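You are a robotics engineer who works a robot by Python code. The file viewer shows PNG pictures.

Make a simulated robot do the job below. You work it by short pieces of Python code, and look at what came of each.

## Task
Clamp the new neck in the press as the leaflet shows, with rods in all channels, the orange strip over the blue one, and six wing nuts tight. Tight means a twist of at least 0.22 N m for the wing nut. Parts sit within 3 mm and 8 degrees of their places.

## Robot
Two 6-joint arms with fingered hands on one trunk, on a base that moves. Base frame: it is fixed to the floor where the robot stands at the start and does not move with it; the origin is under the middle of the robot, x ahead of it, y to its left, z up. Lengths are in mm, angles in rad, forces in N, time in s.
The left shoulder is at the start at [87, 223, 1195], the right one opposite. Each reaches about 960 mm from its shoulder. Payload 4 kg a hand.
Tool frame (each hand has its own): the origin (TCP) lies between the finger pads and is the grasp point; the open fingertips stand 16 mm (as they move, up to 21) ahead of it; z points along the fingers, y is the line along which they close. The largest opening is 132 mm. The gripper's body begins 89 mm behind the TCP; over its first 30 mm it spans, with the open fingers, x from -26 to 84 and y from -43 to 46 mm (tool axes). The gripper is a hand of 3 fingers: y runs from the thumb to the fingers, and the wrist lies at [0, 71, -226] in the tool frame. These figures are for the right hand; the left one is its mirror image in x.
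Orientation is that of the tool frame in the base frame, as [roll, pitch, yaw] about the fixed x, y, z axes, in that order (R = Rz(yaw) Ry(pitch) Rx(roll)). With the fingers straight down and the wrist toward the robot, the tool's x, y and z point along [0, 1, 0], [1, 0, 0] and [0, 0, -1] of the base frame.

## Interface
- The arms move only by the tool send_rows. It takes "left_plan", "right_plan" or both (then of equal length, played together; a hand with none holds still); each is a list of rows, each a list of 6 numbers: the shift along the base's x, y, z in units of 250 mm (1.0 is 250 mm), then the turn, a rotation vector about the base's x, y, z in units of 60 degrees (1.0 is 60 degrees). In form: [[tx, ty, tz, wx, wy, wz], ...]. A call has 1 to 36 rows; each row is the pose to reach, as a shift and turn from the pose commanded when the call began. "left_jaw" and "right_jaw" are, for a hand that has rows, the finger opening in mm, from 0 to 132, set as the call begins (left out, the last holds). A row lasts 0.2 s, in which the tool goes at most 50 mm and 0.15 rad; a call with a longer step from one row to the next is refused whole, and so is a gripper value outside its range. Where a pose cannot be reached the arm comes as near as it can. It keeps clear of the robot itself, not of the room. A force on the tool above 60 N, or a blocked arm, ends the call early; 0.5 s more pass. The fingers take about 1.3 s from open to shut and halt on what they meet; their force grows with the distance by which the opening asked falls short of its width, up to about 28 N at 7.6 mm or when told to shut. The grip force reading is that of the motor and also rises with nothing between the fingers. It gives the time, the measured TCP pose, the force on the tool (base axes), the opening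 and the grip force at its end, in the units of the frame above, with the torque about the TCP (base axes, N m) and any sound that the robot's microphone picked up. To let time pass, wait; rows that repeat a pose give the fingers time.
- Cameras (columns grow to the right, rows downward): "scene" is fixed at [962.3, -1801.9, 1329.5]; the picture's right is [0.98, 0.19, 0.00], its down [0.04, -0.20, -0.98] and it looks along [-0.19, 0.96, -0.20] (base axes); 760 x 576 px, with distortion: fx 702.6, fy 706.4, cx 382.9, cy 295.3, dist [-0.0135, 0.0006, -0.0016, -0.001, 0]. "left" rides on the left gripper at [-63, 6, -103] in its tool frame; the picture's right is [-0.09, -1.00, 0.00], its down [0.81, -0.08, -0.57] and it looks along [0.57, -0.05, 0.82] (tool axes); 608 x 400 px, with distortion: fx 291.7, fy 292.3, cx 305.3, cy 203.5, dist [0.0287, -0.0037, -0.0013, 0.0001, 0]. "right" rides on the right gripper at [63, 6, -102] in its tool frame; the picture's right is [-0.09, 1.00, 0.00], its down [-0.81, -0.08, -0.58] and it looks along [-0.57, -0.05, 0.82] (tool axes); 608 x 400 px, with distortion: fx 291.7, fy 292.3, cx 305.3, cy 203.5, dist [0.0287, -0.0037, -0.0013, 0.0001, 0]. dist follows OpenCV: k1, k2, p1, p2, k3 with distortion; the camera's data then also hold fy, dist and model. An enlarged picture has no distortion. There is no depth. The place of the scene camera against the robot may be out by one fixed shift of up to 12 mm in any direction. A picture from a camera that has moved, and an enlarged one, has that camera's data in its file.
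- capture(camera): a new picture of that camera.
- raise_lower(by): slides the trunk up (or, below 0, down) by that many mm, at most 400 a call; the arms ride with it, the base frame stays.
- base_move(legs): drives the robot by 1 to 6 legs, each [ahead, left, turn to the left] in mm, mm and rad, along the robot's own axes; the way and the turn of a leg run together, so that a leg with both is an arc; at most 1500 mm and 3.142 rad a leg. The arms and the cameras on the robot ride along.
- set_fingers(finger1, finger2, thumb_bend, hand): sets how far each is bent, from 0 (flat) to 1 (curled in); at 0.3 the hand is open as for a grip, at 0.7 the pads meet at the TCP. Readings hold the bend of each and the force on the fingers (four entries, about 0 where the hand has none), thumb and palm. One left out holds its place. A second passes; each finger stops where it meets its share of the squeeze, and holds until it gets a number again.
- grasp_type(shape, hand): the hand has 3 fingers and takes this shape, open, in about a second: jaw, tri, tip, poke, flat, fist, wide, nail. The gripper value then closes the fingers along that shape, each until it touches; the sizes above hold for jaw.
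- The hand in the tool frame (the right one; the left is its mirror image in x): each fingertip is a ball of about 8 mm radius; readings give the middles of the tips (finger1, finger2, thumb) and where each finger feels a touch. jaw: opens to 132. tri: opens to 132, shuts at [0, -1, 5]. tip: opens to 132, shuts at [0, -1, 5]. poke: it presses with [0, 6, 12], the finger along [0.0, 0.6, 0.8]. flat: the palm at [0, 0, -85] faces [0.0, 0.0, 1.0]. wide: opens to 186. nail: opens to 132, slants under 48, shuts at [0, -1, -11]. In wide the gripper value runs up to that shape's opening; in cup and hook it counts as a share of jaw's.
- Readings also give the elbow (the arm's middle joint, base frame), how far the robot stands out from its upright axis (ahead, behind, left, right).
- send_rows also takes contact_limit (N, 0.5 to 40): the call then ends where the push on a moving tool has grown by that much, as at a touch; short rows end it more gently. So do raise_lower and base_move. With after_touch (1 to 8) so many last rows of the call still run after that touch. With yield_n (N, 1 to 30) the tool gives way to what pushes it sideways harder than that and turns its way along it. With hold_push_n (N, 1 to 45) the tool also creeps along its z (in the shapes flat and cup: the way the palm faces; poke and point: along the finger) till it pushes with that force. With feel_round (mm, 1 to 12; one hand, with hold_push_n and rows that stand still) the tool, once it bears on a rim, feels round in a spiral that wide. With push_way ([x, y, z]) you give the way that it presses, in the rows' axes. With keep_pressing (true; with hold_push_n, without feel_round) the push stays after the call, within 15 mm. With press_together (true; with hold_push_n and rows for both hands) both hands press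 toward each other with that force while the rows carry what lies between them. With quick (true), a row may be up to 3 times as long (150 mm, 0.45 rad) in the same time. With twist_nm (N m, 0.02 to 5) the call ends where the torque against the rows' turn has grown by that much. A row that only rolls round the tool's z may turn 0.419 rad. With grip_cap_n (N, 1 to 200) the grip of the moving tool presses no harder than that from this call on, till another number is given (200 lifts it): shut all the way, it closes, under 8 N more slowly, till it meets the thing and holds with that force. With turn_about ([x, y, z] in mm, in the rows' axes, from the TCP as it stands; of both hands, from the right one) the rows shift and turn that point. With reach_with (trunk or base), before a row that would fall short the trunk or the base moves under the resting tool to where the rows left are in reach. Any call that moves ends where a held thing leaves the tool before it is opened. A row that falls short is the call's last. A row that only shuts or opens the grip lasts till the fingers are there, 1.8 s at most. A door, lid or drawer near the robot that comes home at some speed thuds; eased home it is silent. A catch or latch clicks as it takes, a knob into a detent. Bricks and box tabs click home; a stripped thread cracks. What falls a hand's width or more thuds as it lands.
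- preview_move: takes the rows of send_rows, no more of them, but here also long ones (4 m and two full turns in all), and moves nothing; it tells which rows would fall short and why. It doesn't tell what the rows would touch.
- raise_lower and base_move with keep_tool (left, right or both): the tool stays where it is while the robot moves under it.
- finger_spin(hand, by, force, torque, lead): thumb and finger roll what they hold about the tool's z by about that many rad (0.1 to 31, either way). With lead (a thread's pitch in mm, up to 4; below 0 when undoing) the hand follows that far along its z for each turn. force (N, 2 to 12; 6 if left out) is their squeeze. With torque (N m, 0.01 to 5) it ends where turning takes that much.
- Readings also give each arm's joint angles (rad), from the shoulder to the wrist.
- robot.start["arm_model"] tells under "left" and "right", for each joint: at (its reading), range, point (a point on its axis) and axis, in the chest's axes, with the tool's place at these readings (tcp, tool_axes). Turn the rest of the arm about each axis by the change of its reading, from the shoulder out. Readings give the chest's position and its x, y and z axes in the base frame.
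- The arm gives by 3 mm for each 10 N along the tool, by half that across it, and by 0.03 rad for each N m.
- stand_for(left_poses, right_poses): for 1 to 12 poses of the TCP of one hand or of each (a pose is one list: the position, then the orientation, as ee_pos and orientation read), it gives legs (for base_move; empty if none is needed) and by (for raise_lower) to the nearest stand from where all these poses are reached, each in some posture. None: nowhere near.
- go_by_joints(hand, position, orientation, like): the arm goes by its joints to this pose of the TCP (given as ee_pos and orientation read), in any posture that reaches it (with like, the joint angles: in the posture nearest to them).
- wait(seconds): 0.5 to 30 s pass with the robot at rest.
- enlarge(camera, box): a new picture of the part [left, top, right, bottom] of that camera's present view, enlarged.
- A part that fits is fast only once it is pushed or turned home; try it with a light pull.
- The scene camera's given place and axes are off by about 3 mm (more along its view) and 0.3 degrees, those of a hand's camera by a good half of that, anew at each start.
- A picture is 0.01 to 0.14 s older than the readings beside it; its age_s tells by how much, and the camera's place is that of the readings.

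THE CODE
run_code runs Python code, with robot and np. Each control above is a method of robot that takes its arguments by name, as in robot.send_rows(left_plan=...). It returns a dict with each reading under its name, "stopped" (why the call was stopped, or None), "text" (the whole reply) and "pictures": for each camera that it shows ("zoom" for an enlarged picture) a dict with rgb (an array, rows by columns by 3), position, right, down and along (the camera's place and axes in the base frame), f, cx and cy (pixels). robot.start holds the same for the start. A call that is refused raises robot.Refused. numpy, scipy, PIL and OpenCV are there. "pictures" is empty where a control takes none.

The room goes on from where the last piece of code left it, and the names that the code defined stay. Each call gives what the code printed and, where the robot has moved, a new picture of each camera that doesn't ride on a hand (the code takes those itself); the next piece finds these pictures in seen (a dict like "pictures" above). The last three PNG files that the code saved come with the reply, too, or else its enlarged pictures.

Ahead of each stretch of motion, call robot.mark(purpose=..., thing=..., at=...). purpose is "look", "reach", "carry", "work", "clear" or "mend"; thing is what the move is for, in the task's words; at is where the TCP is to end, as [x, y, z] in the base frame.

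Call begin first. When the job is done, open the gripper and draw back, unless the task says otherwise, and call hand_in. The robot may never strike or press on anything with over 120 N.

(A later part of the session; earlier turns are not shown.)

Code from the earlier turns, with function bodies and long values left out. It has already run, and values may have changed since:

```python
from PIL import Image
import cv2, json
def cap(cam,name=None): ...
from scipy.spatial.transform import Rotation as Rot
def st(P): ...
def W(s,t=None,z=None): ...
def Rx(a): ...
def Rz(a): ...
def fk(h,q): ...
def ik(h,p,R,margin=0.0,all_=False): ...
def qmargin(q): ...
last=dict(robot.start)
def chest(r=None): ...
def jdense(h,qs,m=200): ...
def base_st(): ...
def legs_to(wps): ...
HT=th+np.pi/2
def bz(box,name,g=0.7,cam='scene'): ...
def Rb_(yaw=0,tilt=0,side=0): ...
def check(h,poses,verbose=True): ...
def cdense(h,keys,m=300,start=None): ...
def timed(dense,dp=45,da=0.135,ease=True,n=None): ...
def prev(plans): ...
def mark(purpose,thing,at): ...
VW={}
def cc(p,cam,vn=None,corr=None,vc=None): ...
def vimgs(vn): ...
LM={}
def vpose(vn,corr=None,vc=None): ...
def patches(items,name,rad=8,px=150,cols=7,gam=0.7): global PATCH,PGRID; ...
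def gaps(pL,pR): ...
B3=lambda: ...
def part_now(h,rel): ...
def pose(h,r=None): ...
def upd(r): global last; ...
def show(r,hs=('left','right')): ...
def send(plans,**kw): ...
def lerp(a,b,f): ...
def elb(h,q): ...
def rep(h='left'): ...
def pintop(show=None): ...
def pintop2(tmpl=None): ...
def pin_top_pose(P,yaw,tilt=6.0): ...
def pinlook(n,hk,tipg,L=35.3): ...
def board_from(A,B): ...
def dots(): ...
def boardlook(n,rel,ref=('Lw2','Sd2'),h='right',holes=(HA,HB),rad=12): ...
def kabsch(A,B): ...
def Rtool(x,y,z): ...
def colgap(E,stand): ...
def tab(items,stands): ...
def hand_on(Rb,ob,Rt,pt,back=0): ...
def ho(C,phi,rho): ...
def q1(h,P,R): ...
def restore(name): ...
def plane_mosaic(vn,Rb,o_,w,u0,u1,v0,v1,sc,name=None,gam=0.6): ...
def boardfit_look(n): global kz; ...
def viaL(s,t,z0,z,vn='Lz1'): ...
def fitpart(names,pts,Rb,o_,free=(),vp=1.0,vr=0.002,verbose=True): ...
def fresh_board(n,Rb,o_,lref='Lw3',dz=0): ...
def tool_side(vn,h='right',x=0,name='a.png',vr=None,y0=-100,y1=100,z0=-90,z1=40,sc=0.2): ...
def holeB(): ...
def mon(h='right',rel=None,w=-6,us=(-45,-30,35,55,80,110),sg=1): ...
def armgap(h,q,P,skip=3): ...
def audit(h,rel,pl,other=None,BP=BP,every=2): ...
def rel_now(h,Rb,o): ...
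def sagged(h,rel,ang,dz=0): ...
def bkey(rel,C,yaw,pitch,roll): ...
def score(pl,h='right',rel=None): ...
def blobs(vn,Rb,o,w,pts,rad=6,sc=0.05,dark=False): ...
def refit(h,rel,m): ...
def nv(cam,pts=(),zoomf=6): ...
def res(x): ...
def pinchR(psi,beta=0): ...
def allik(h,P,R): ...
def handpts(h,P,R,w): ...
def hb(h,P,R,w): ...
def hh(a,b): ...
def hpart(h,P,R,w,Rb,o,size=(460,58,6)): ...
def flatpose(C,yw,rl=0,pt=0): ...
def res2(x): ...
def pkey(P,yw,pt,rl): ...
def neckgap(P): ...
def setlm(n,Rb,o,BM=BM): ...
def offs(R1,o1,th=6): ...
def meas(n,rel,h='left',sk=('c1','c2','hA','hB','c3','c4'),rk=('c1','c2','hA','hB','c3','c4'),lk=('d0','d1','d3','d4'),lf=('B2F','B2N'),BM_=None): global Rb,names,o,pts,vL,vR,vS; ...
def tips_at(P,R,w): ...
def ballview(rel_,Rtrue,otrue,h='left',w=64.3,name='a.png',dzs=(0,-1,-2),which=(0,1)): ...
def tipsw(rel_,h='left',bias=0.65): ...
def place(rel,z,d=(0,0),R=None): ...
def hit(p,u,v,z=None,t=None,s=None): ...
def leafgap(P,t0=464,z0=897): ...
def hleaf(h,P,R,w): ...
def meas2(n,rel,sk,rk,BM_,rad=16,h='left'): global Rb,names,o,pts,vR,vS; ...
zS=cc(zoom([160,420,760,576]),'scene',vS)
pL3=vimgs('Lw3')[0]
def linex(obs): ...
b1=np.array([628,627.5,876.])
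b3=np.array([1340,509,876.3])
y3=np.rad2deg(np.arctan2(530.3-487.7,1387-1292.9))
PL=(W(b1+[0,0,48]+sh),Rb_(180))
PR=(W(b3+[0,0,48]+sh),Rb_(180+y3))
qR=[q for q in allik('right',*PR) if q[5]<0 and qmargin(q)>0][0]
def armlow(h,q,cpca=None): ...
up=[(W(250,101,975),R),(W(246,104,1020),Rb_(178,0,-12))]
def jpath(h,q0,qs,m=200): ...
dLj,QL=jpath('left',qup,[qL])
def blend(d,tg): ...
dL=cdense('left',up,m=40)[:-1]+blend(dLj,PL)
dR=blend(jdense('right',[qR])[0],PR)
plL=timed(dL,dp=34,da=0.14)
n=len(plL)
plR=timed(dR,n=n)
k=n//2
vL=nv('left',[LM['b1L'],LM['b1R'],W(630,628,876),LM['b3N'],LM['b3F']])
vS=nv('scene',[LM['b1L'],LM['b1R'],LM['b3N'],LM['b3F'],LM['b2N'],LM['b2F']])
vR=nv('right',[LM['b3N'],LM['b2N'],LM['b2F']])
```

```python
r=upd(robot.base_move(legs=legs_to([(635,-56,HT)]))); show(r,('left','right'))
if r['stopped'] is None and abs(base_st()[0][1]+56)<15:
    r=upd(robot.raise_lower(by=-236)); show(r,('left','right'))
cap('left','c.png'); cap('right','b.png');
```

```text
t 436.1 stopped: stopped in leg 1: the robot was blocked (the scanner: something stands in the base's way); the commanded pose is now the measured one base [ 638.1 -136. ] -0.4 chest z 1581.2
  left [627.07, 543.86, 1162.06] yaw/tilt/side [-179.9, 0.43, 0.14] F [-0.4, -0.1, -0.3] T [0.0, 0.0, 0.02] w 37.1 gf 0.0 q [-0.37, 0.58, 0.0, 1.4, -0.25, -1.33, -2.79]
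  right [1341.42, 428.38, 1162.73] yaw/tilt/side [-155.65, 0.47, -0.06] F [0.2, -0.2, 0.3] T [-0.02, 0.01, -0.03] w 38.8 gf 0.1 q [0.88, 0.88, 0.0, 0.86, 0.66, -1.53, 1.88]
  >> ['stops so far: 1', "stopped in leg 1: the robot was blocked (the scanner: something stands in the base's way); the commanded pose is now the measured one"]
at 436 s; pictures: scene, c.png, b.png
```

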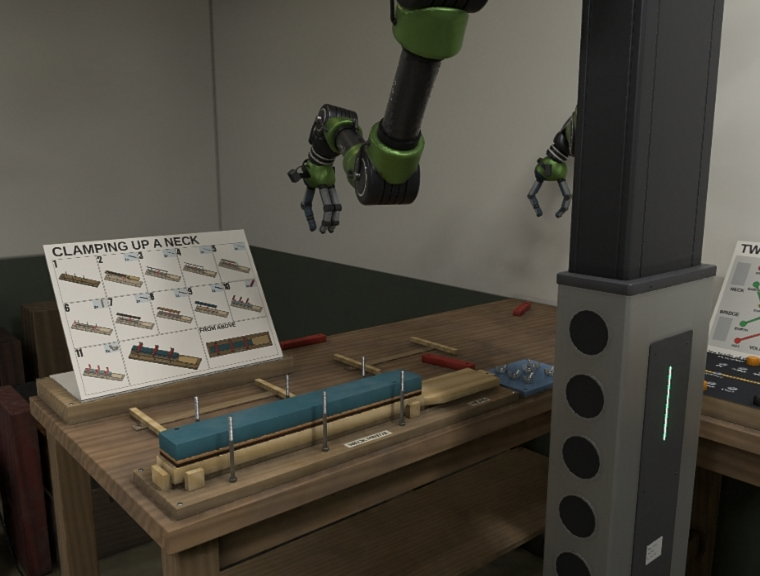

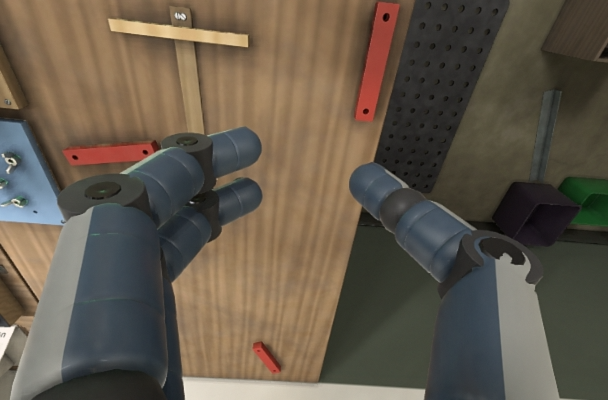

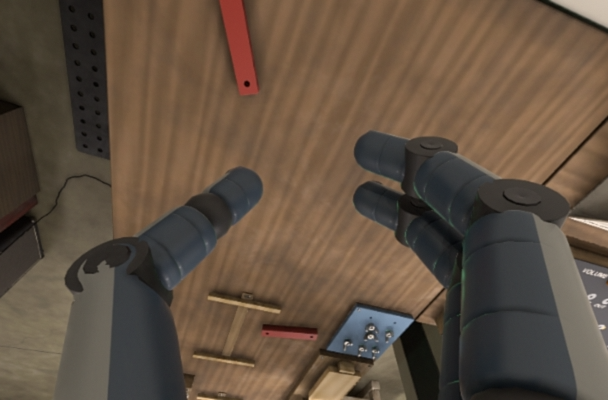

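```python
print(last['text'][-700:])
a=vimgs('Ln110')[0]['rgb'][40:240,90:290]; b=vimgs('Lw3')[0]['rgb'][60:260,150:350]
Image.fromarray(np.hstack([cv2.resize((255*(x/255.)**0.6).astype(np.uint8),None,fx=3,fy=3,interpolation=cv2.INTER_CUBIC) for x in (a,b)])).save('a.png')
Image.fromarray((255*(zS['rgb']/255.)**0.5).astype(np.uint8)).save('b.png'); bz((370,290,480,400),'c.png',0.4,cam='right');
```

```text
0.1
right_shape: jaw
right_bend: [0.59, 0.59, 0.58]
right_finger forces: [0.1, 0.0, 0.1, 0.0, 0.0, 0.0]
right_fingertips: [[11.5, 27.6, 4.8], [-12.2, 26.1, 5.0], [0.2, -27.8, 4.4]]
right_joint angles: [0.878, 0.881, 0.0, 0.855, 0.663, -1.531, 1.878]
right_elbow: [1118.6, -118.3, 1373.8]
trunk travel left (down, up): [-834.0, 6.0]
robot x, y, heading: [1045.8, -651.1, 2.464]
stands out: [749.0, 290.0, 310.0, 792.0]
chest position: [1045.0, -647.4, 1581.2]
chest axes: [[-0.7805, 0.6251, -0.0031], [-0.6251, -0.7805, 0.002], [-0.0012, 0.0035, 1.0]]
stops so far: 1
stopped in leg 1: the robot was blocked (the scanner: something stands in the base's way); the commanded pose is now the measured one
at 436 s; pictures: a.png, b.png, c.png
```

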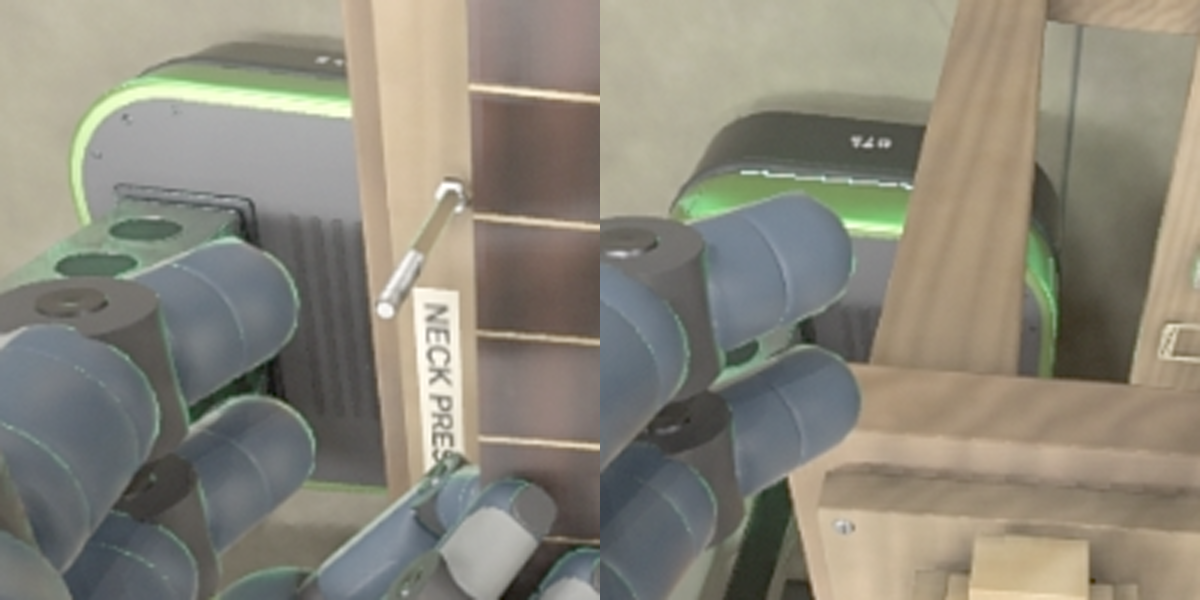

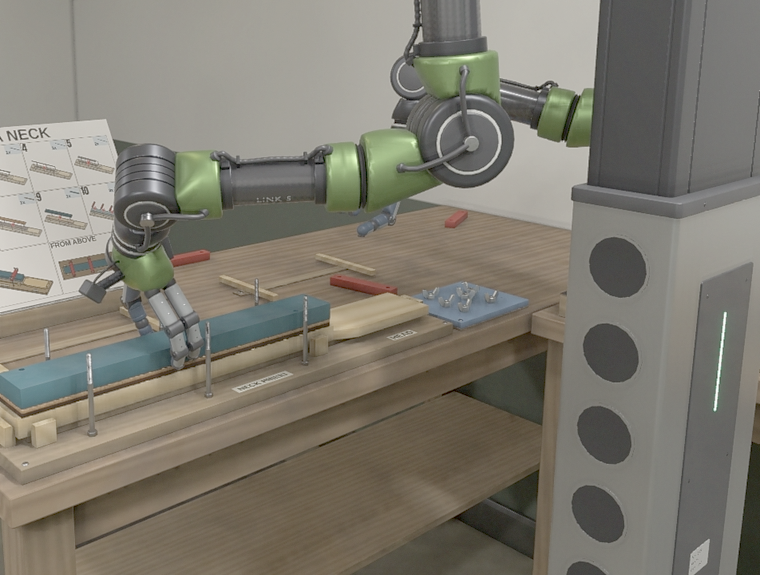

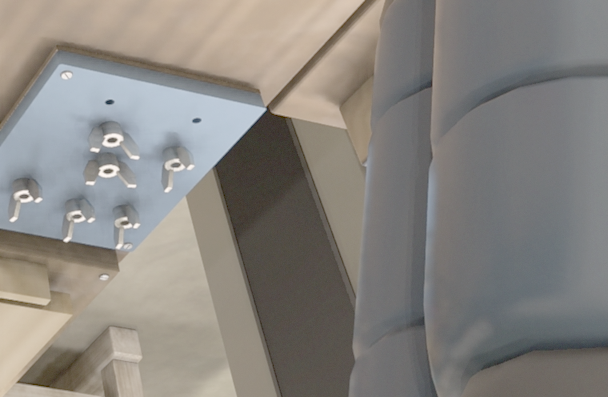

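```python
p1=vimgs('Ln110')[0]
for z in (0,30,100,200): print(z,hit(p1,183.3,54,z=z)[:2]-[635.5,-228.1],hit(pL3,216.7,98.3,z=z)[:2]-[581.7,-113.6],'front',hit(pL3,303.5,145,z=z)[:2]-[581.7,-113.6])
for t_ in (-10,-30,-60,-100): print(t_,'wiring top corner',hit(zS,531,316,t=t_),'leg far edge',hit(zS,546,380,t=t_),hit(zS,538,570,t=t_),'leg corner',hit(zS,552,450,t=t_))
print(hit(zS,531,316,z=860))
for vn in VW:
    if VW[vn]['cam']!='scene':
        o_,R_=vpose(vn); c=st(o_); 
        if c[0]>800 and c[1]<150: print(vn,c.round(),(B3().T@R_[:,2]).round(2),end='; ')
```

```text
0 [-237.7  -91.1] [-216.5 -102.5] front [-34.6 248.6]
30 [-243.1  -80.3] [-233.1  -93.8] front [-56.3 247.4]
100 [-255.9  -55.1] [-271.9  -73.3] front [-107.1  244.7]
200 [-274.1  -19.2] [-327.3  -44.1] front [-179.7  240.8]
-10 wiring top corner [879.3 -10.  862.9] leg far edge [935.4 -10.  737. ] [949.3 -10.  372.7] leg corner [968.6 -10.  597.9]
-30 wiring top corner [848.6 -30.  874.9] leg far edge [903.2 -30.  752.3] [916.7 -30.  397.4] leg corner [935.5 -30.  616.8]
-60 wiring top corner [802.4 -60.  893. ] leg far edge [854.9 -60.  775.3] [867.9 -60.  434.4] leg corner [885.9 -60.  645.1]
-100 wiring top corner [ 740.9 -100.   917.1] leg far edge [ 790.5 -100.   805.9] [ 802.8 -100.   483.8] leg corner [ 819.8 -100.   682.8]
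[886.6  -5.3 860. ]
Rs [1248.   60.  988.] [ 0.6 -0.  -0.8]; Ro1 [1244.   59.  983.] [ 0.6  0.  -0.8]; Lp1 [ 965.  144. 1033.] [-0.5 -0.2 -0.8]; Rp1 [1288.  103. 1121.] [ 0.6  0.  -0.8]; Lp2 [ 963.  142. 1000.] [-0.5 -0.2 -0.8]; Lq4 [ 963.   84. 1025.] [-0.5 -0.2 -0.8]; Lq5 [ 966.   83. 1000.] [-0.5 -0.2 -0.8]; Lq6 [ 964.   82. 1000.] [-0.5 -0.2 -0.8]; Rp1b [1286.  103. 1122.] [ 0.6  0.  -0.8];
at 436 s; pictures: none, as the robot has not moved
```

```python
b1=np.array([628,626.5,876.]); cp,ca=chest()
def solve_at(h,P,R,S,neg=None):
    c=(W(*S),Rz(HT)); o=[q for q in ik(h,c[1].T@(W(P)-c[0]),c[1].T@R,-1,all_=True) if q[3]>0.2 and q[5]<0]
    return (max(o,key=qmargin),c) if o else (None,c)
for S in ((598,-40,1290),(598,-20,1310),(598,-20,1330),(598,0,1330),(598,0,1350),(590,-10,1310)):
    out=[]
    for h,P,R in (('left',b1+[0,0,1],Rb_(180)),('right',b3+[0,0,1],Rb_(180+y3))):
        q,c=solve_at(h,P,R,S); out.append(None if q is None else (round(qmargin(q),2),round(q[3],2),armlow(h,q,c)[:2],st(c[1]@fk(h,q)[2]+c[0]).round().tolist()))
    print(S,out)
print([hit(pL3,u,v,z=z)[:2]-[581.7,-113.6] for u,v in ((238,135),) for z in (150,200,250)],[hit(p1,178,73,z=z)[:2]-[635.5,-228.1] for z in (150,200,250)])
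```

```text
(598, -40, 1290) [(np.float64(0.29), np.float64(1.37), (37, 60), [484.0, 259.0, 1003.0]), (np.float64(0.54), np.float64(0.58), (407, 589), [1093.0, 241.0, 1128.0])]
(598, -20, 1310) [(np.float64(0.3), np.float64(1.43), (37, 60), [479.0, 260.0, 1008.0]), (np.float64(0.52), np.float64(0.66), (420, 586), [1088.0, 248.0, 1126.0])]
(598, -20, 1330) [(np.float64(0.32), np.float64(1.39), (39, 60), [477.0, 257.0, 1025.0]), (np.float64(0.54), np.float64(0.58), (434, 599), [1090.0, 249.0, 1150.0])]
(598, 0, 1330) [(np.float64(0.33), np.float64(1.47), (39, 60), [473.0, 261.0, 1014.0]), (np.float64(0.51), np.float64(0.71), (435, 584), [1083.0, 255.0, 1127.0])]
(598, 0, 1350) [(np.float64(0.34), np.float64(1.43), (42, 60), [471.0, 258.0, 1032.0]), (np.float64(0.56), np.float64(0.63), (449, 597), [1085.0, 256.0, 1151.0])]
(590, -10, 1310) [(np.float64(0.32), np.float64(1.45), (39, 60), [473.0, 264.0, 1005.0]), (np.float64(0.51), np.float64(0.65), (415, 575), [1084.0, 253.0, 1128.0])]
[array([-163.1,   -0.5]), array([-198.3,   10.9]), array([-233.5,   22.3])] [array([-207.1,  -62.7]), array([-219. ,  -43.5]), array([-231. ,  -24.3])]
at 436 s; pictures: none, as the robot has not moved
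```

```python
r=upd(robot.base_move(legs=legs_to([(598,-140,HT),(598,-25,HT)]))); show(r,('left','right'))
```

```text
t 439.0 stopped: None base [600.7 -24.1] 0.1 chest z 1581.0
  left [582.29, 655.27, 1162.59] yaw/tilt/side [-179.48, 0.46, 0.29] F [-0.1, 0.4, 0.2] T [0.0, 0.0, 0.0] w 37.1 gf 0.0 q [-0.37, 0.58, 0.0, 1.4, -0.25, -1.33, -2.79]
  right [1296.4, 544.68, 1162.54] yaw/tilt/side [-155.26, 0.42, -0.05] F [0.9, -0.5, 0.6] T [0.0, 0.0, -0.02] w 38.8 gf 0.0 q [0.88, 0.88, 0.0, 0.86, 0.66, -1.53, 1.88]
  >> ['stops so far: 1']
at 439 s; pictures: scene
```

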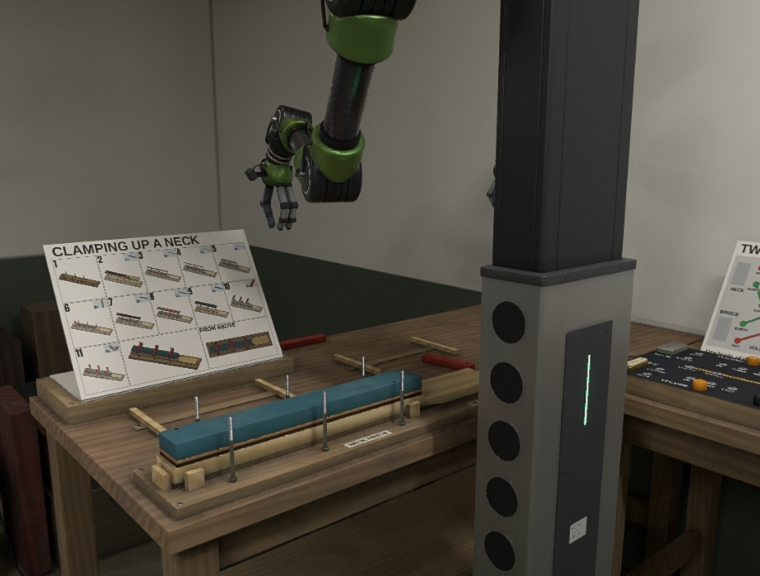

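```python
cp,ca=chest(); dzT=-261
PL=(W(b1+[0,0,37-dzT]),Rb_(180)); PR=(W(b3+[0,0,37-dzT]),Rb_(180+y3))
plL=timed(cdense('left',[PL]),n=4); plR=timed(cdense('right',[PR]),n=4); m1,qL=check('left',plL); m2,qR=check('right',plR)
cF=(cp+[0,0,dzT],ca); print(armlow('left',qL,cF),armlow('right',qR,cF))
if prev({'left':plL,'right':plR}):
    r=send({'left':plL,'right':plR}); r=upd(robot.raise_lower(by=dzT)); show(r,('left','right'))
    def barframe(c,yaw): return Rz(np.deg2rad(yaw)),np.array(c,float)
    Rb1,ob1=barframe(b1,0); Rb3,ob3=barframe(b3,y3)
    vL=nv('left',[W(Rb1@[u,0,0]+ob1) for u in (-52,-20,20,52)],zoomf=4); vR=nv('right',[W(Rb3@[u,0,0]+ob3) for u in (-52,-20,20,52)],zoomf=4)
    ims=[plane_mosaic(v_,R_,o_,0,-80,80,-25,25,0.15) for v_,R_,o_ in ((vL,Rb1,ob1),(vR,Rb3,ob3))]; Image.fromarray(np.vstack(ims)).save('a.png')
```

```text
left: 4 rows, min margin 0.23 at 0, max dq 0.04, elbow z>= 1285, end q [-0.46, 0.56, 0.0, 1.46, -0.29, -1.39, -2.72]
  right: 4 rows, min margin 0.45 at 3, max dq 0.03, elbow z>= 1375, end q [0.96, 0.94, 0.0, 0.77, 0.68, -1.56, 1.8]
(49, 60, 908, 683) (429, 595, 908, 1436)
every row is in reach
t 440.2 stopped: None base [600.6 -24.1] 0.1 chest z 1581.0
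  left [628.46, 627.72, 1172.8] yaw/tilt/side [-179.97, 0.27, -0.08] F [0.0, -0.4, 0.4] T [0.01, 0.02, 0.0] w 37.1 gf 0.1 q [-0.47, 0.56, 0.0, 1.46, -0.29, -1.39, -2.72]
  right [1340.88, 510.58, 1173.99] yaw/tilt/side [-155.73, -0.03, 0.32] F [0.1, -0.6, 0.3] T [-0.0, -0.03, 0.01] w 38.8 gf 0.1 q [0.96, 0.94, 0.0, 0.77, 0.69, -1.56, 1.81]
  >> ["left joints allow a turn about the tool's z of: [0.175, -1.396]", "right joints allow a turn about the tool's z of: [1.047, -0.349]", 'stops so far: 1']
   miss left [0.46, 1.22, -1.2] mrad [-4.7, -1.4, 0.6]
   miss right [0.88, 1.58, -0.31] mrad [-1.8, 5.3, -1.5]
t 443.9 stopped: None base [600.6 -24.1] 0.1 chest z 1319.3
  left [630.1, 627.09, 912.3] yaw/tilt/side [-179.91, 0.24, -0.17] F [0.5, -0.3, -0.3] T [-0.01, -0.02, 0.0] w 37.1 gf 0.1 q [-0.47, 0.57, 0.0, 1.45, -0.29, -1.39, -2.72]
  right [1339.09, 510.3, 913.07] yaw/tilt/side [-155.76, -0.03, 0.3] F [-0.5, -0.8, 0.1] T [0.02, 0.03, 0.01] w 38.8 gf 0.1 q [0.96, 0.95, 0.0, 0.77, 0.69, -1.56, 1.81]
  >> ['stops so far: 1']
at 444 s; pictures: scene, a.png
```

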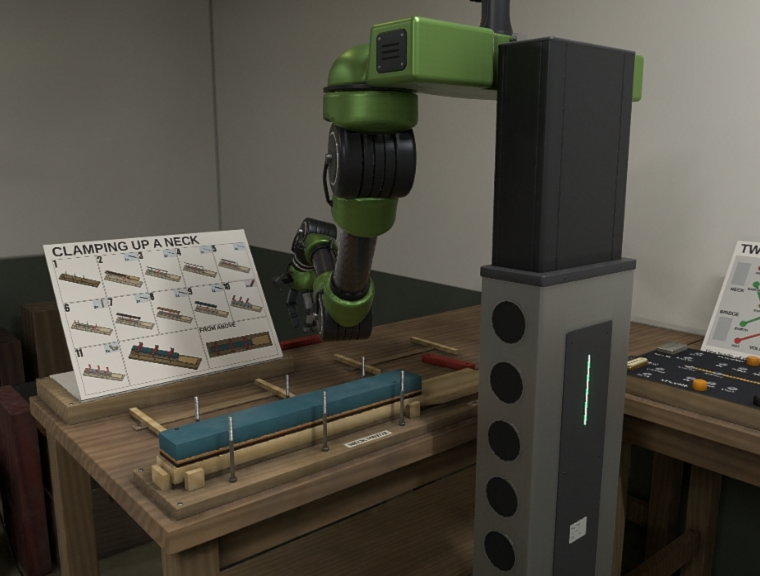

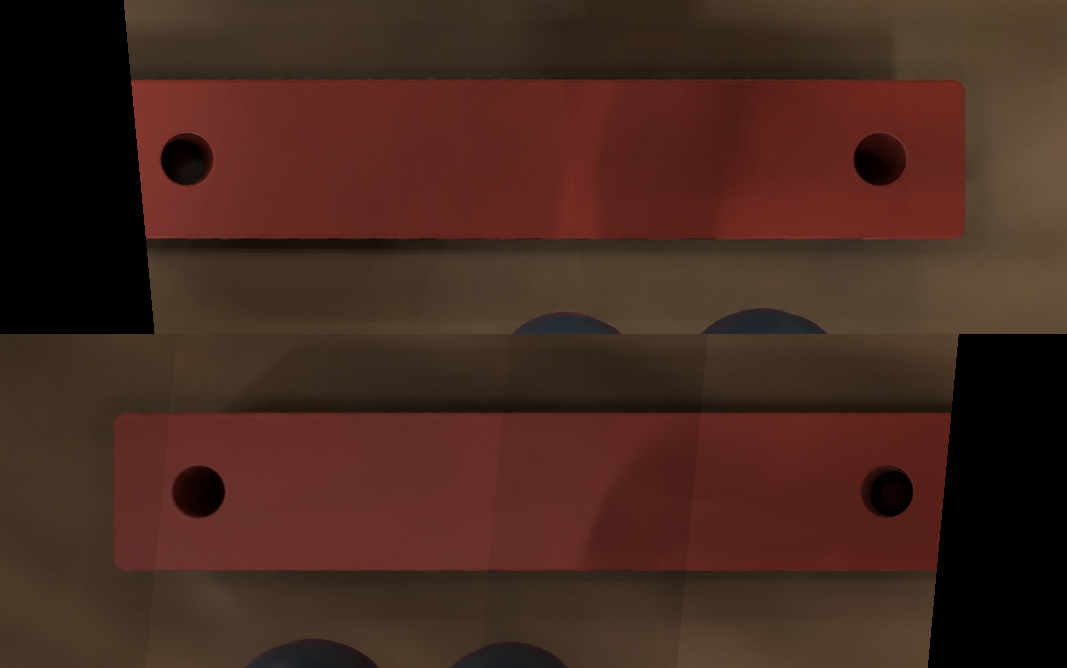

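```python
def holefit(vn,Rb,o,u,v,w=0,r0=4.0,rad=8,sc=0.05):
    "centre of a round hole by its rim"
    im=plane_mosaic(vn,Rb,o,w,u-rad,u+rad,v-rad,v+rad,sc).astype(float); g=cv2.GaussianBlur(im,(0,0),1.5); gx=cv2.Sobel(g,cv2.CV_64F,1,0); gy=cv2.Sobel(g,cv2.CV_64F,0,1)
    mag=np.sqrt((gx**2+gy**2).sum(2)); mag[cv2.dilate((im.sum(2)==0).astype(np.uint8),np.ones((13,13)))>0]=0; mag=np.minimum(mag,np.percentile(mag,97)); best=None
    for r_ in np.arange(r0-0.3,r0+0.31,0.1):
        k=np.zeros((int(2*r_/sc)+7,)*2,np.float32); c=k.shape[0]//2; yy,xx=np.mgrid[:k.shape[0],:k.shape[0]]; k[:]=np.exp(-0.5*((np.hypot(xx-c,yy-c)-r_/sc)/1.2)**2); k/=k.sum()
        sco=cv2.filter2D(mag.astype(np.float32),-1,k,borderType=cv2.BORDER_CONSTANT); i=np.unravel_index(sco.argmax(),sco.shape)
        if best is None or sco[i]>best[0]: best=(sco[i],u-rad+i[1]*sc,v+rad-i[0]*sc,r_)
    return np.array(best[1:])
def barfit(h,Rb,o,vn=None,name=None):
    vn=vn or nv(h,[W(Rb@[u,0,0]+o) for u in (-52,52)],zoomf=4); c=st(vpose(vn)[0])
    hs=[holefit(vn,Rb,o,u,0) for u in (-52,52)]; X=[Rb@[a[0],a[1],0]+o for a in hs]; k=104/np.linalg.norm(X[1]-X[0]); X=[c+(x-c)*k for x in X]
    u=(X[1]-X[0])/104; w=Rb[:,2]-u*(Rb[:,2]@u); w/=np.linalg.norm(w); R2=np.stack([u,np.cross(w,u),w],1); o2=(X[0]+X[1])/2
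    print('   holes',[a.round(2).tolist() for a in hs],'shift',(Rb.T@(o2-o)).round(2)); return R2,o2
Rb1,ob1=barfit('left',Rb1,ob1,vL); Rb3,ob3=barfit('right',Rb3,ob3,vR)
Rt1=np.diag([1.,-1,-1])@Rx(np.deg2rad(-1.0))
tL=hand_on(Rb1,ob1,Rt1,np.array([0,-0.5,1.6])); tR=hand_on(Rb3,ob3,Rt1,np.array([0,-0.5,1.3])); print(st(tL[0]).round(1),st(tR[0]).round(1))
plL=[(lerp(pose('left'),tL,min(1,f_*2))[0]*[1,1,0]+[0,0,lerp(pose('left'),tL,f_)[0][2]],lerp(pose('left'),tL,min(1,f_*2))[1]) for f_ in (0.25,0.55,0.8,0.95,1.0)]
plR=[(lerp(pose('right'),tR,min(1,f_*2))[0]*[1,1,0]+[0,0,lerp(pose('right'),tR,f_)[0][2]],lerp(pose('right'),tR,min(1,f_*2))[1]) for f_ in (0.25,0.55,0.8,0.95,1.0)]
if prev({'left':plL,'right':plR}):
    r=send({'left':plL,'right':plR},left_jaw=33,right_jaw=33); rep('left'); rep('right')
    Rb1,ob1=barfit('left',Rb1,ob1); Rb3,ob3=barfit('right',Rb3,ob3)
    for h,R_,o_ in (('left',Rb1,ob1),('right',Rb3,ob3)):
        p,R=pose(h); print(np.array([R_.T@(st(p+R@v)-o_) for v in last[h+'_fingertips']]).round(1).tolist())
```

```text
holes [[-52.0, 1.2, 3.9], [51.95, 1.2, 3.9]] shift [ 0.   1.2 -0.1]
   holes [[-50.3, 1.4, 3.9], [53.0, 1.45, 3.9]] shift [ 0.9  1.4 -0.9]
[628.  627.2 877.5] [1340.5  510.3  876.7]
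every row is in reach
t 445.3 stopped: None base [600.6 -24.1] 0.1 chest z 1319.3
  left [628.87, 628.66, 877.52] yaw/tilt/side [-179.95, 0.61, 0.14] F [-0.1, 0.8, -0.1] T [0.02, 0.02, -0.04] w 31.8 gf 0.1 q [-0.46, 0.55, 0.0, 1.39, -0.3, -1.31, -2.7]
  right [1341.67, 510.13, 875.94] yaw/tilt/side [-155.76, 0.87, -0.11] F [-0.7, -0.9, 0.2] T [0.04, 0.01, -0.02] w 32.9 gf 0.1 q [0.96, 0.96, 0.0, 0.64, 0.67, -1.46, 1.74]
  >> ["left joints allow a turn about the tool's z of: [0.175, -1.745]", "right joints allow a turn about the tool's z of: [1.047, -0.175]", 'stops so far: 1']
   miss left [0.87, 1.46, -0.02] mrad [6.8, 2.5, 0.9]
   miss right [1.21, -0.12, -0.73] mrad [2.8, -0.8, -2.6]
445.3 [0.6, 0.6, 0.6] [[-12.0, 24.9, 6.3], [12.5, 24.1, 5.7], [-0.7, -24.5, 4.6]] None [0.1, 0.0, 0.0, 0.1, 0.1, 0.1] [-0.7, 0.4, -0.1]
445.3 [0.6, 0.6, 0.6] [[12.3, 24.4, 6.0], [-12.1, 24.1, 5.2], [0.1, -25.1, 3.5]] None [0.0, 0.1, 0.0, 0.1, 0.0, 0.0] [0.3, -1.1, 0.2]
   holes [[-51.15, 0.2, 4.0], [53.55, 0.1, 4.0]] shift [0.8 0.1 0.7]
   holes [[-51.45, -0.6, 3.9], [52.35, -0.55, 3.9]] shift [ 0.3 -0.6 -0.2]
[[-11.9, -24.2, -5.1], [12.6, -23.3, -4.6], [-0.7, 25.3, -4.0]]
[[13.0, -25.1, -4.8], [-11.4, -24.7, -4.1], [0.9, 24.5, -3.1]]
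at 445 s; pictures: scene, 3056_zoom.png, 3058_zoom.png, 3059_zoom.png
```

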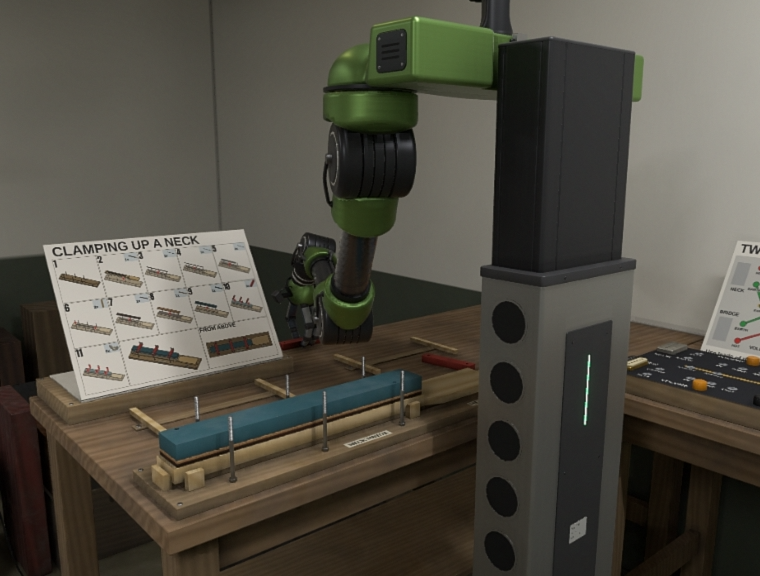

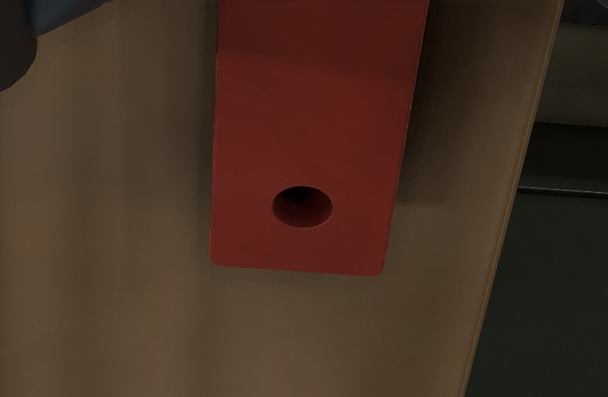

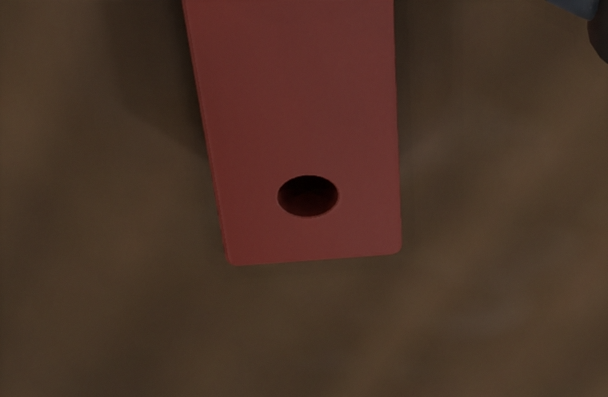

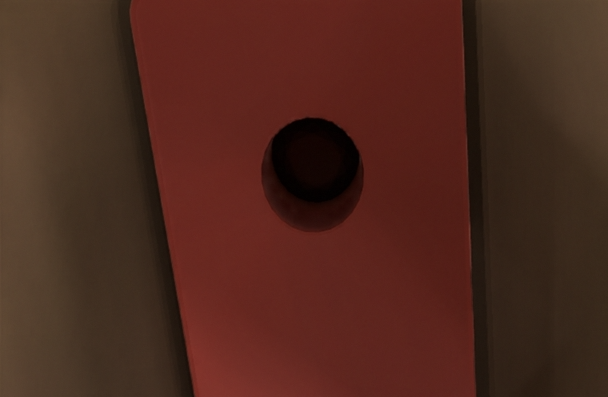

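```python
r=send({'left':[pose('left')],'right':[pose('right')]},left_jaw=0,right_jaw=0,grip_cap_n=18); rep('left'); rep('right')
rel1=(pose('left'),*barfit('left',Rb1,ob1)); rel3=(pose('right'),*barfit('right',Rb3,ob3))
if 15<last['left_width']<26 and 15<last['right_width']<26:
    mark('carry','red bars',W(119,100,1000))
    r=upd(robot.raise_lower(by=261)); show(r,('left','right'))
    rel1=(pose('left'),*barfit('left',*part_now('left',rel1))); rel3=(pose('right'),*barfit('right',*part_now('right',rel3)))
    cap('left','c.png'); cap('right','b.png'); cap('scene','a.png')
```

```text
t 446.7 stopped: None base [600.6 -24.1] 0.1 chest z 1319.2
  left [629.17, 628.23, 876.16] yaw/tilt/side [-179.99, 0.64, 0.19] F [-0.0, -0.8, -0.3] T [-0.01, -0.02, 0.02] w 20.4 gf 17.8 q [-0.46, 0.55, 0.0, 1.39, -0.3, -1.31, -2.7]
  right [1342.56, 510.67, 874.98] yaw/tilt/side [-155.64, 1.01, -0.25] F [0.2, 0.8, -0.2] T [0.03, -0.0, -0.04] w 21.8 gf 18.3 q [0.96, 0.96, 0.0, 0.64, 0.67, -1.46, 1.74]
  >> ["left joints allow a turn about the tool's z of: [0.175, -1.745]", "right joints allow a turn about the tool's z of: [1.047, -0.175]", 'stops so far: 1']
   miss left [0.3, -0.43, -1.36] mrad [-0.4, 0.9, -0.8]
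   miss right [0.89, 0.54, -0.96] mrad [-1.2, -3.2, 2.2]
446.7 [0.64, 0.64, 0.63] [[-12.4, 16.7, 4.8], [11.4, 17.2, 4.5], [0.1, -17.9, 2.7]] [[-12.5, 11.8, 4.9], [11.9, 11.5, 5.2], [-0.2, -11.5, 3.0]] [8.5, 8.6, 0.1, 0.1, 17.1, 0.0] [0.6, -0.5, -0.3]
446.7 [0.65, 0.65, 0.63] [[11.8, 17.4, 5.1], [-12.2, 16.6, 5.0], [-0.1, -17.8, 3.2]] [[11.9, 12.4, 5.5], [-11.5, 12.4, 5.2], [0.9, -12.3, 2.5]] [8.1, 8.6, 0.1, 0.1, 16.6, 0.0] [-0.5, 0.6, -0.2]
   holes [[-51.55, 0.6, 3.9], [52.2, 0.85, 3.9]] shift [ 0.5  0.7 -0.2]
   holes [[-51.05, 0.0, 3.9], [52.95, 0.05, 3.9]] shift [0.9 0.  0. ]
t 448.4 stopped: the held thing left the tool; the commanded pose is now the measured one base [600.6 -24.2] 0.1 chest z 1389.3
  left [628.77, 627.25, 947.86] yaw/tilt/side [179.98, 0.63, 0.27] F [-1.1, -1.1, 0.0] T [0.03, -0.04, 0.0] w 6.6 gf 17.8 q [-0.46, 0.55, 0.0, 1.39, -0.3, -1.31, -2.7]
  right [1342.71, 511.77, 946.0] yaw/tilt/side [-155.74, 1.05, -0.14] F [-0.9, -0.7, -0.1] T [0.04, -0.06, -0.01] w 21.8 gf 18.1 q [0.96, 0.96, 0.0, 0.64, 0.67, -1.46, 1.74]
  >> ['stops so far: 1', 'stopped: the held thing left the tool; the commanded pose is now the measured one']
   holes [[-50.8, 1.05, 4.1], [49.95, 2.0, 4.0]] shift [ 1.6  1.7 -3.3]
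   holes [[-51.95, 0.05, 3.9], [52.05, 0.0, 3.9]] shift [0.1 0.  0. ]
at 449 s; pictures: scene, c.png, b.png, a.png
```

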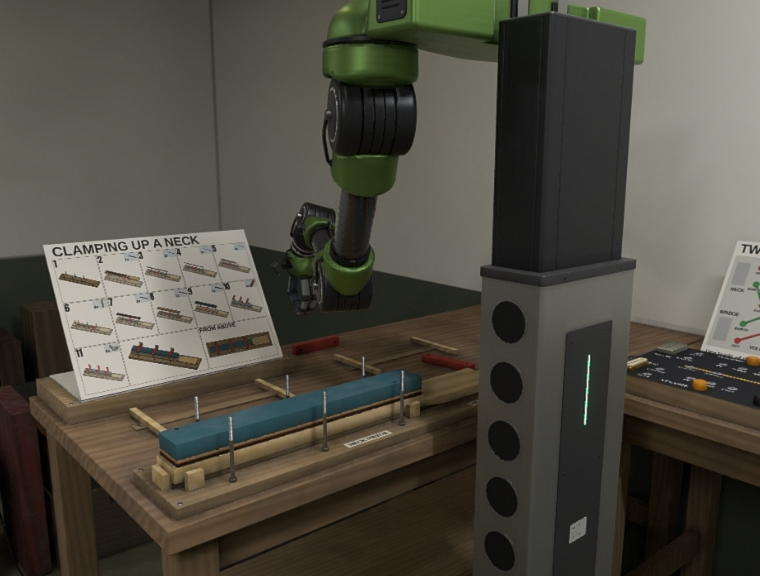

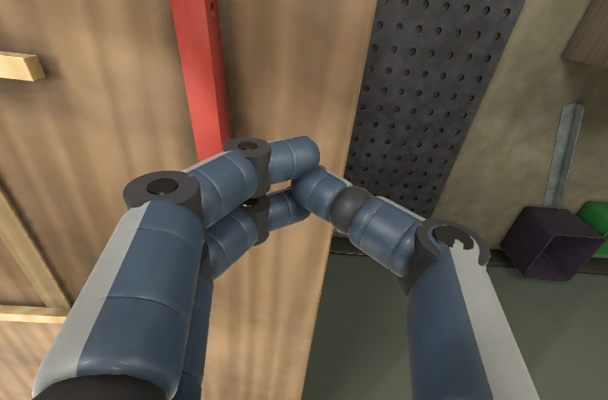

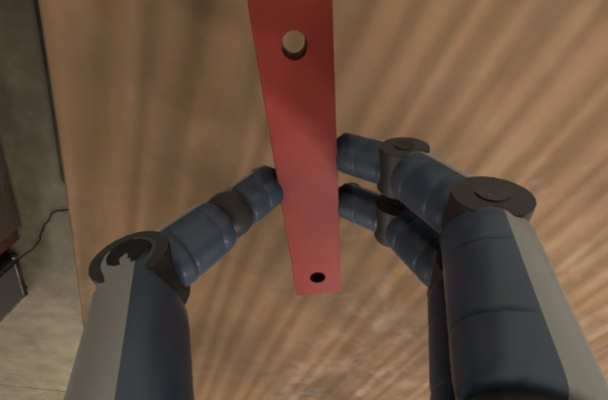

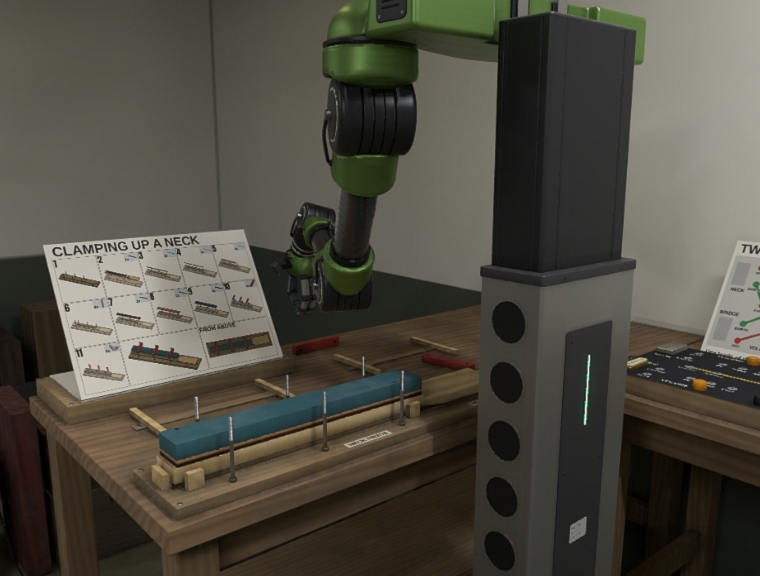

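```python
rep('left'); rep('right')
zS=cc(bz((285,325,350,374),'a.png'),'scene',vS); vL=nv('left'); zL=cc(bz((130,0,330,160),'c.png',cam='left'),'left',vL)
```

```text
448.4 [0.73, 0.73, 0.81] [[-12.6, 3.4, 2.5], [11.6, 3.4, 1.8], [0.1, -3.7, -0.8]] None [0.0, 0.0, 0.0, 0.0, 0.1, 0.1] [0.2, -1.5, 0.0]
448.4 [0.65, 0.65, 0.63] [[11.8, 17.4, 5.1], [-12.2, 16.6, 5.0], [-0.1, -17.8, 3.2]] [[12.3, 11.7, 5.2], [-10.8, 11.3, 5.3], [-1.3, -11.2, 3.3]] [8.1, 8.7, 0.1, 0.0, 16.7, 0.0] [0.0, -1.2, -0.1]
at 449 s; pictures: a.png, c.png
```

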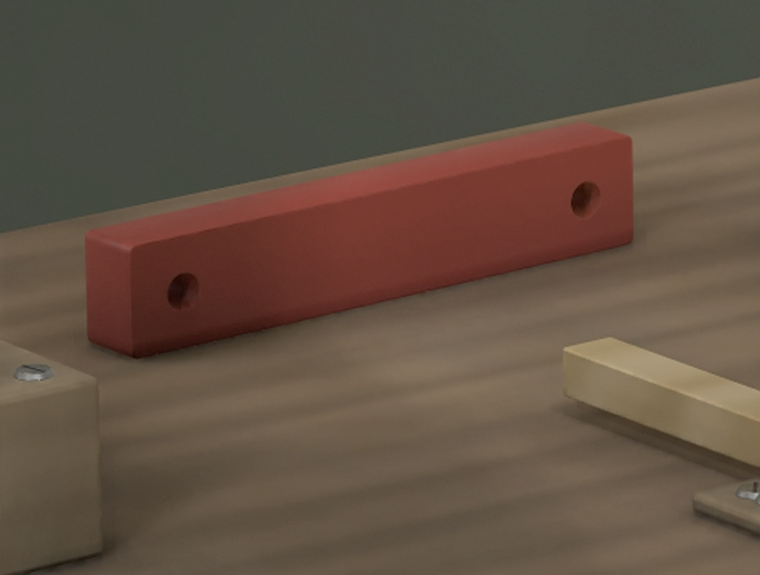

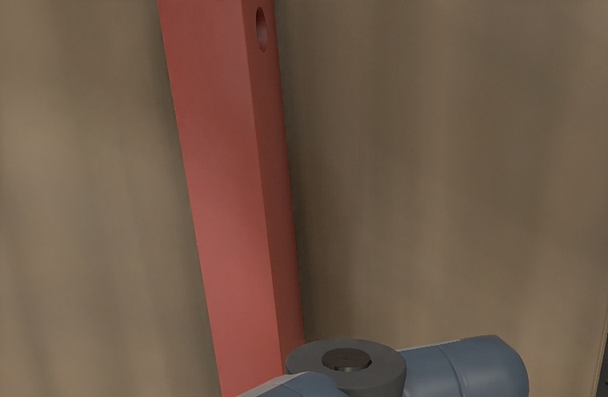

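```python
cs=[hit(zS,u,v,z=884) for u,v in ((131,247),(632,138),(85,238),(598,125))]; print(cs,hit(zS,134,357,z=860),hit(zS,633,243,z=860))
el=[hit(zL,u,v,z=884) for u,v in ((158,0),(222,396),(243,0),(281,380))]; print(el)
near=np.array(el[:2]); far=np.array(el[2:]); d=(near[1]-near[0])+(far[1]-far[0]); ys=np.rad2deg(np.arctan2(d[1],d[0])); Rs_=Rz(np.deg2rad(ys))
cm=np.mean(cs,0); lat=np.mean([Rs_[:,1]@x for x in el]); cs_=cm+Rs_[:,1]*(lat-Rs_[:,1]@cm); print(ys,cm,cs_)
Rt=Rb_(180+ys,1); wq=60
P0=W(cs_+Rs_@[0,-8-8-4+wq/2+8,0])*[1,1,0]+[0,0,876+5.3]; print(st(P0).round(1),(tips_at(P0,Rt,wq)-cs_)@Rs_)
cp,ca=chest(); pl=timed(cdense('left',[(P0+[0,0,42],Rt),(P0+[0,0,18],Rt),(P0,Rt)]),dp=22); m,q=check('left',pl); print(armlow('left',q)); prev({'left':pl})
```

```text
[array([563.2, 557.2, 884. ]), array([691.3, 560.2, 884. ]), array([559.9, 568.9, 884. ]), array([692.2, 573.4, 884. ])] [565.2 560.1 860. ] [693.4 563.2 860. ]
[array([573.6, 558.9, 884. ]), array([655.9, 561.2, 884. ]), array([572.1, 574.8, 884. ]), array([650. , 576.3, 884. ])]
1.3588211076082868 [626.7 564.9 884. ] [626.6 568.1 884. ]
[626.1 586.1 881.3] [[-12.  -20.1  -6.9]
 [ 12.  -20.1  -6.9]
 [ -0.   56.9  -7.4]]
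  left: 6 rows, min margin 0.31 at 0, max dq 0.06, elbow z>= 1061, end q [-0.5, 0.41, 0.0, 1.42, -0.34, -1.23, -2.61]
(31, 58, 876, 683)
every row is in reach
at 449 s; pictures: scene
```

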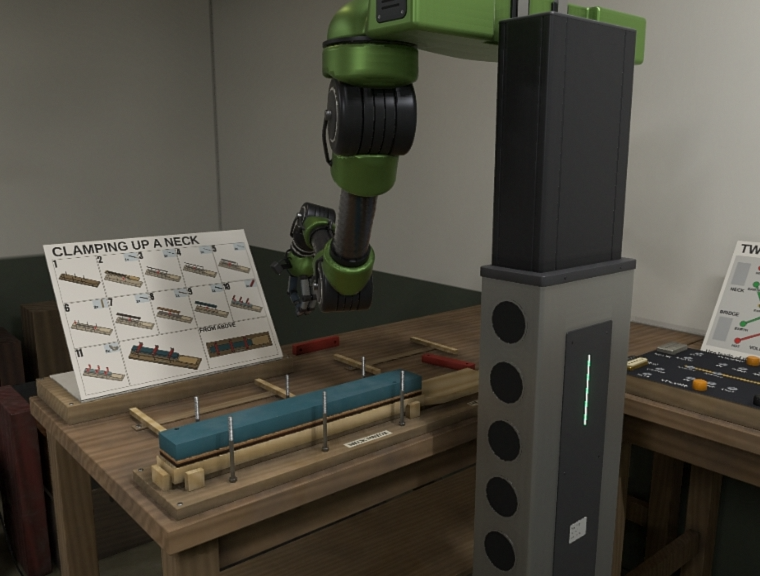

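```python
mark('mend','red bar',P0)
r=send({'left':pl,'right':[pose('right')]},left_jaw=wq,grip_cap_n=7); rep('left'); rep('right')
p,R=pose('left'); B_=B3()@Rs_
pl=[(p+B_@[0,a_,b_],R) for a_,b_ in ((4,0),(9,3),(14,7),(19,11),(23,13.5),(25,14))]
r=send({'left':pl}); rep('left'); cap('left','c.png'); bz((285,315,350,364),'a.png');
```

```text
t 450.4 stopped: None base [600.6 -24.1] 0.1 chest z 1382.6
  left [624.35, 586.24, 880.34] yaw/tilt/side [-178.86, 1.0, -0.1] F [0.7, -0.3, 0.3] T [0.01, -0.01, 0.03] w 59.3 gf 0.2 q [-0.49, 0.41, 0.0, 1.43, -0.33, -1.24, -2.62]
  right [1341.59, 511.63, 945.76] yaw/tilt/side [-155.74, 0.92, -0.19] F [0.8, -0.7, -0.7] T [-0.0, -0.01, -0.02] w 20.4 gf 7.2 q [0.96, 0.95, 0.0, 0.67, 0.67, -1.48, 1.75]
  >> ["left joints allow a turn about the tool's z of: [0.349, -1.571]", "right joints allow a turn about the tool's z of: [1.047, -0.175]", 'stops so far: 1']
   miss left [-1.79, 0.12, -0.96] mrad [0.1, -1.8, -3.8]
   miss right [-1.12, -0.13, -0.24] mrad [2.5, 0.1, 0.0]
450.4 [0.52, 0.52, 0.52] [[-12.0, 37.9, 4.9], [12.6, 37.0, 5.5], [0.4, -39.3, 3.8]] None [0.0, 0.0, 0.0, 0.1, 0.0, 0.0] [0.7, 0.4, 0.3]
450.4 [0.64, 0.64, 0.63] [[11.8, 17.4, 5.1], [-12.2, 16.6, 5.0], [-0.3, -18.7, 3.8]] [[11.4, 11.3, 4.9], [-12.0, 11.4, 4.7], [-0.1, -13.4, 3.6]] [3.5, 3.5, 0.0, 0.0, 6.9, 0.0] [1.0, 0.2, -0.7]
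t 451.9 stopped: None base [600.6 -24.1] 0.1 chest z 1382.6
  left [625.02, 611.09, 894.57] yaw/tilt/side [-178.92, 0.98, -0.03] F [0.8, -0.2, 0.7] T [-0.0, -0.01, 0.0] w 60.1 gf 0.0 q [-0.47, 0.48, 0.0, 1.37, -0.31, -1.24, -2.64]
  >> ["left joints allow a turn about the tool's z of: [0.175, -2.094]", 'stops so far: 1']
   miss left [1.26, -0.14, 0.22] mrad [0.3, 1.3, -1.1]
451.9 [0.52, 0.52, 0.52] [[-11.7, 38.8, 4.8], [11.9, 37.5, 5.4], [0.4, -39.3, 3.8]] None [0.1, 0.1, 0.0, 0.1, 0.0, 0.0] [0.6, 0.5, 0.7]
at 452 s; pictures: scene, c.png, a.png
```

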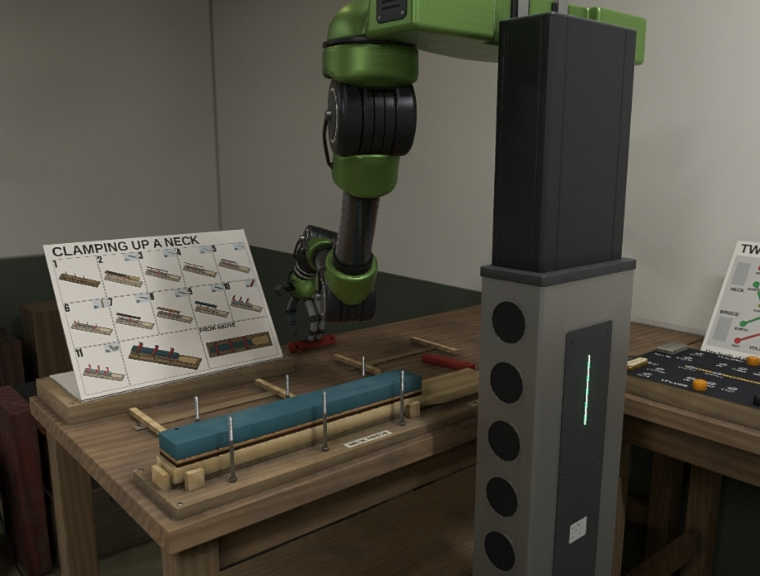

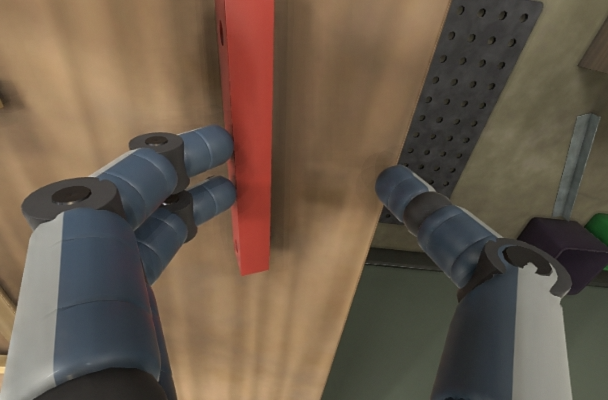

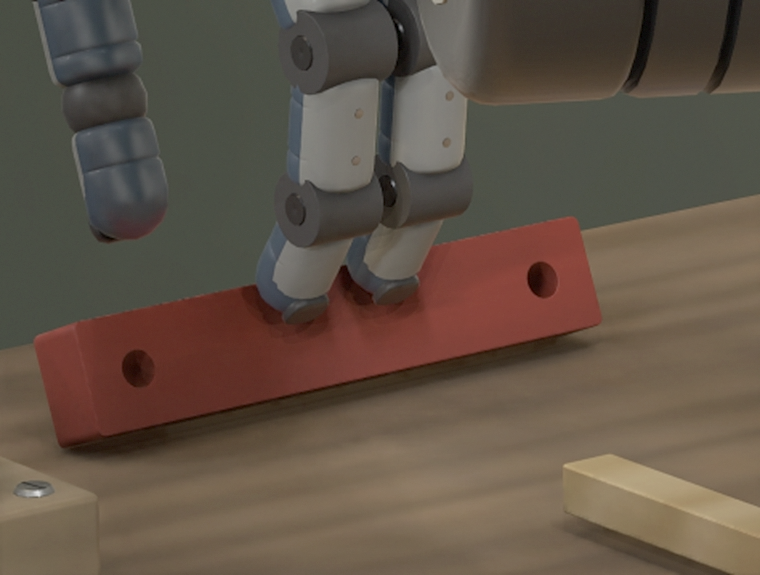

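```python
p,R=pose('left'); pl=[(p+B_@[0,a_,b_],R) for a_,b_ in ((3,0.8),(6.5,1.5),(9,2))]
r=send({'left':pl+[pl[-1]]}); rep('left'); cap('left','c.png'); bz((285,315,350,364),'a.png');
```

```text
t 452.8 stopped: None base [600.6 -24.1] 0.1 chest z 1382.6
  left [624.68, 619.51, 896.37] yaw/tilt/side [-178.87, 1.14, -0.04] F [0.3, -0.7, -0.8] T [0.02, 0.03, 0.01] w 60.1 gf 0.1 q [-0.46, 0.5, 0.0, 1.34, -0.31, -1.23, -2.65]
  >> ["left joints allow a turn about the tool's z of: [0.175, -1.92]", 'stops so far: 1']
   miss left [-0.13, -0.58, -0.2] mrad [-2.8, -0.2, 0.9]
452.8 [0.52, 0.52, 0.52] [[-11.7, 38.8, 4.8], [11.9, 37.5, 5.4], [0.4, -39.3, 3.8]] None [0.0, 0.0, 0.0, 0.1, 0.0, 0.1] [0.7, -0.2, -0.8]
at 453 s; pictures: scene, c.png, a.png
```

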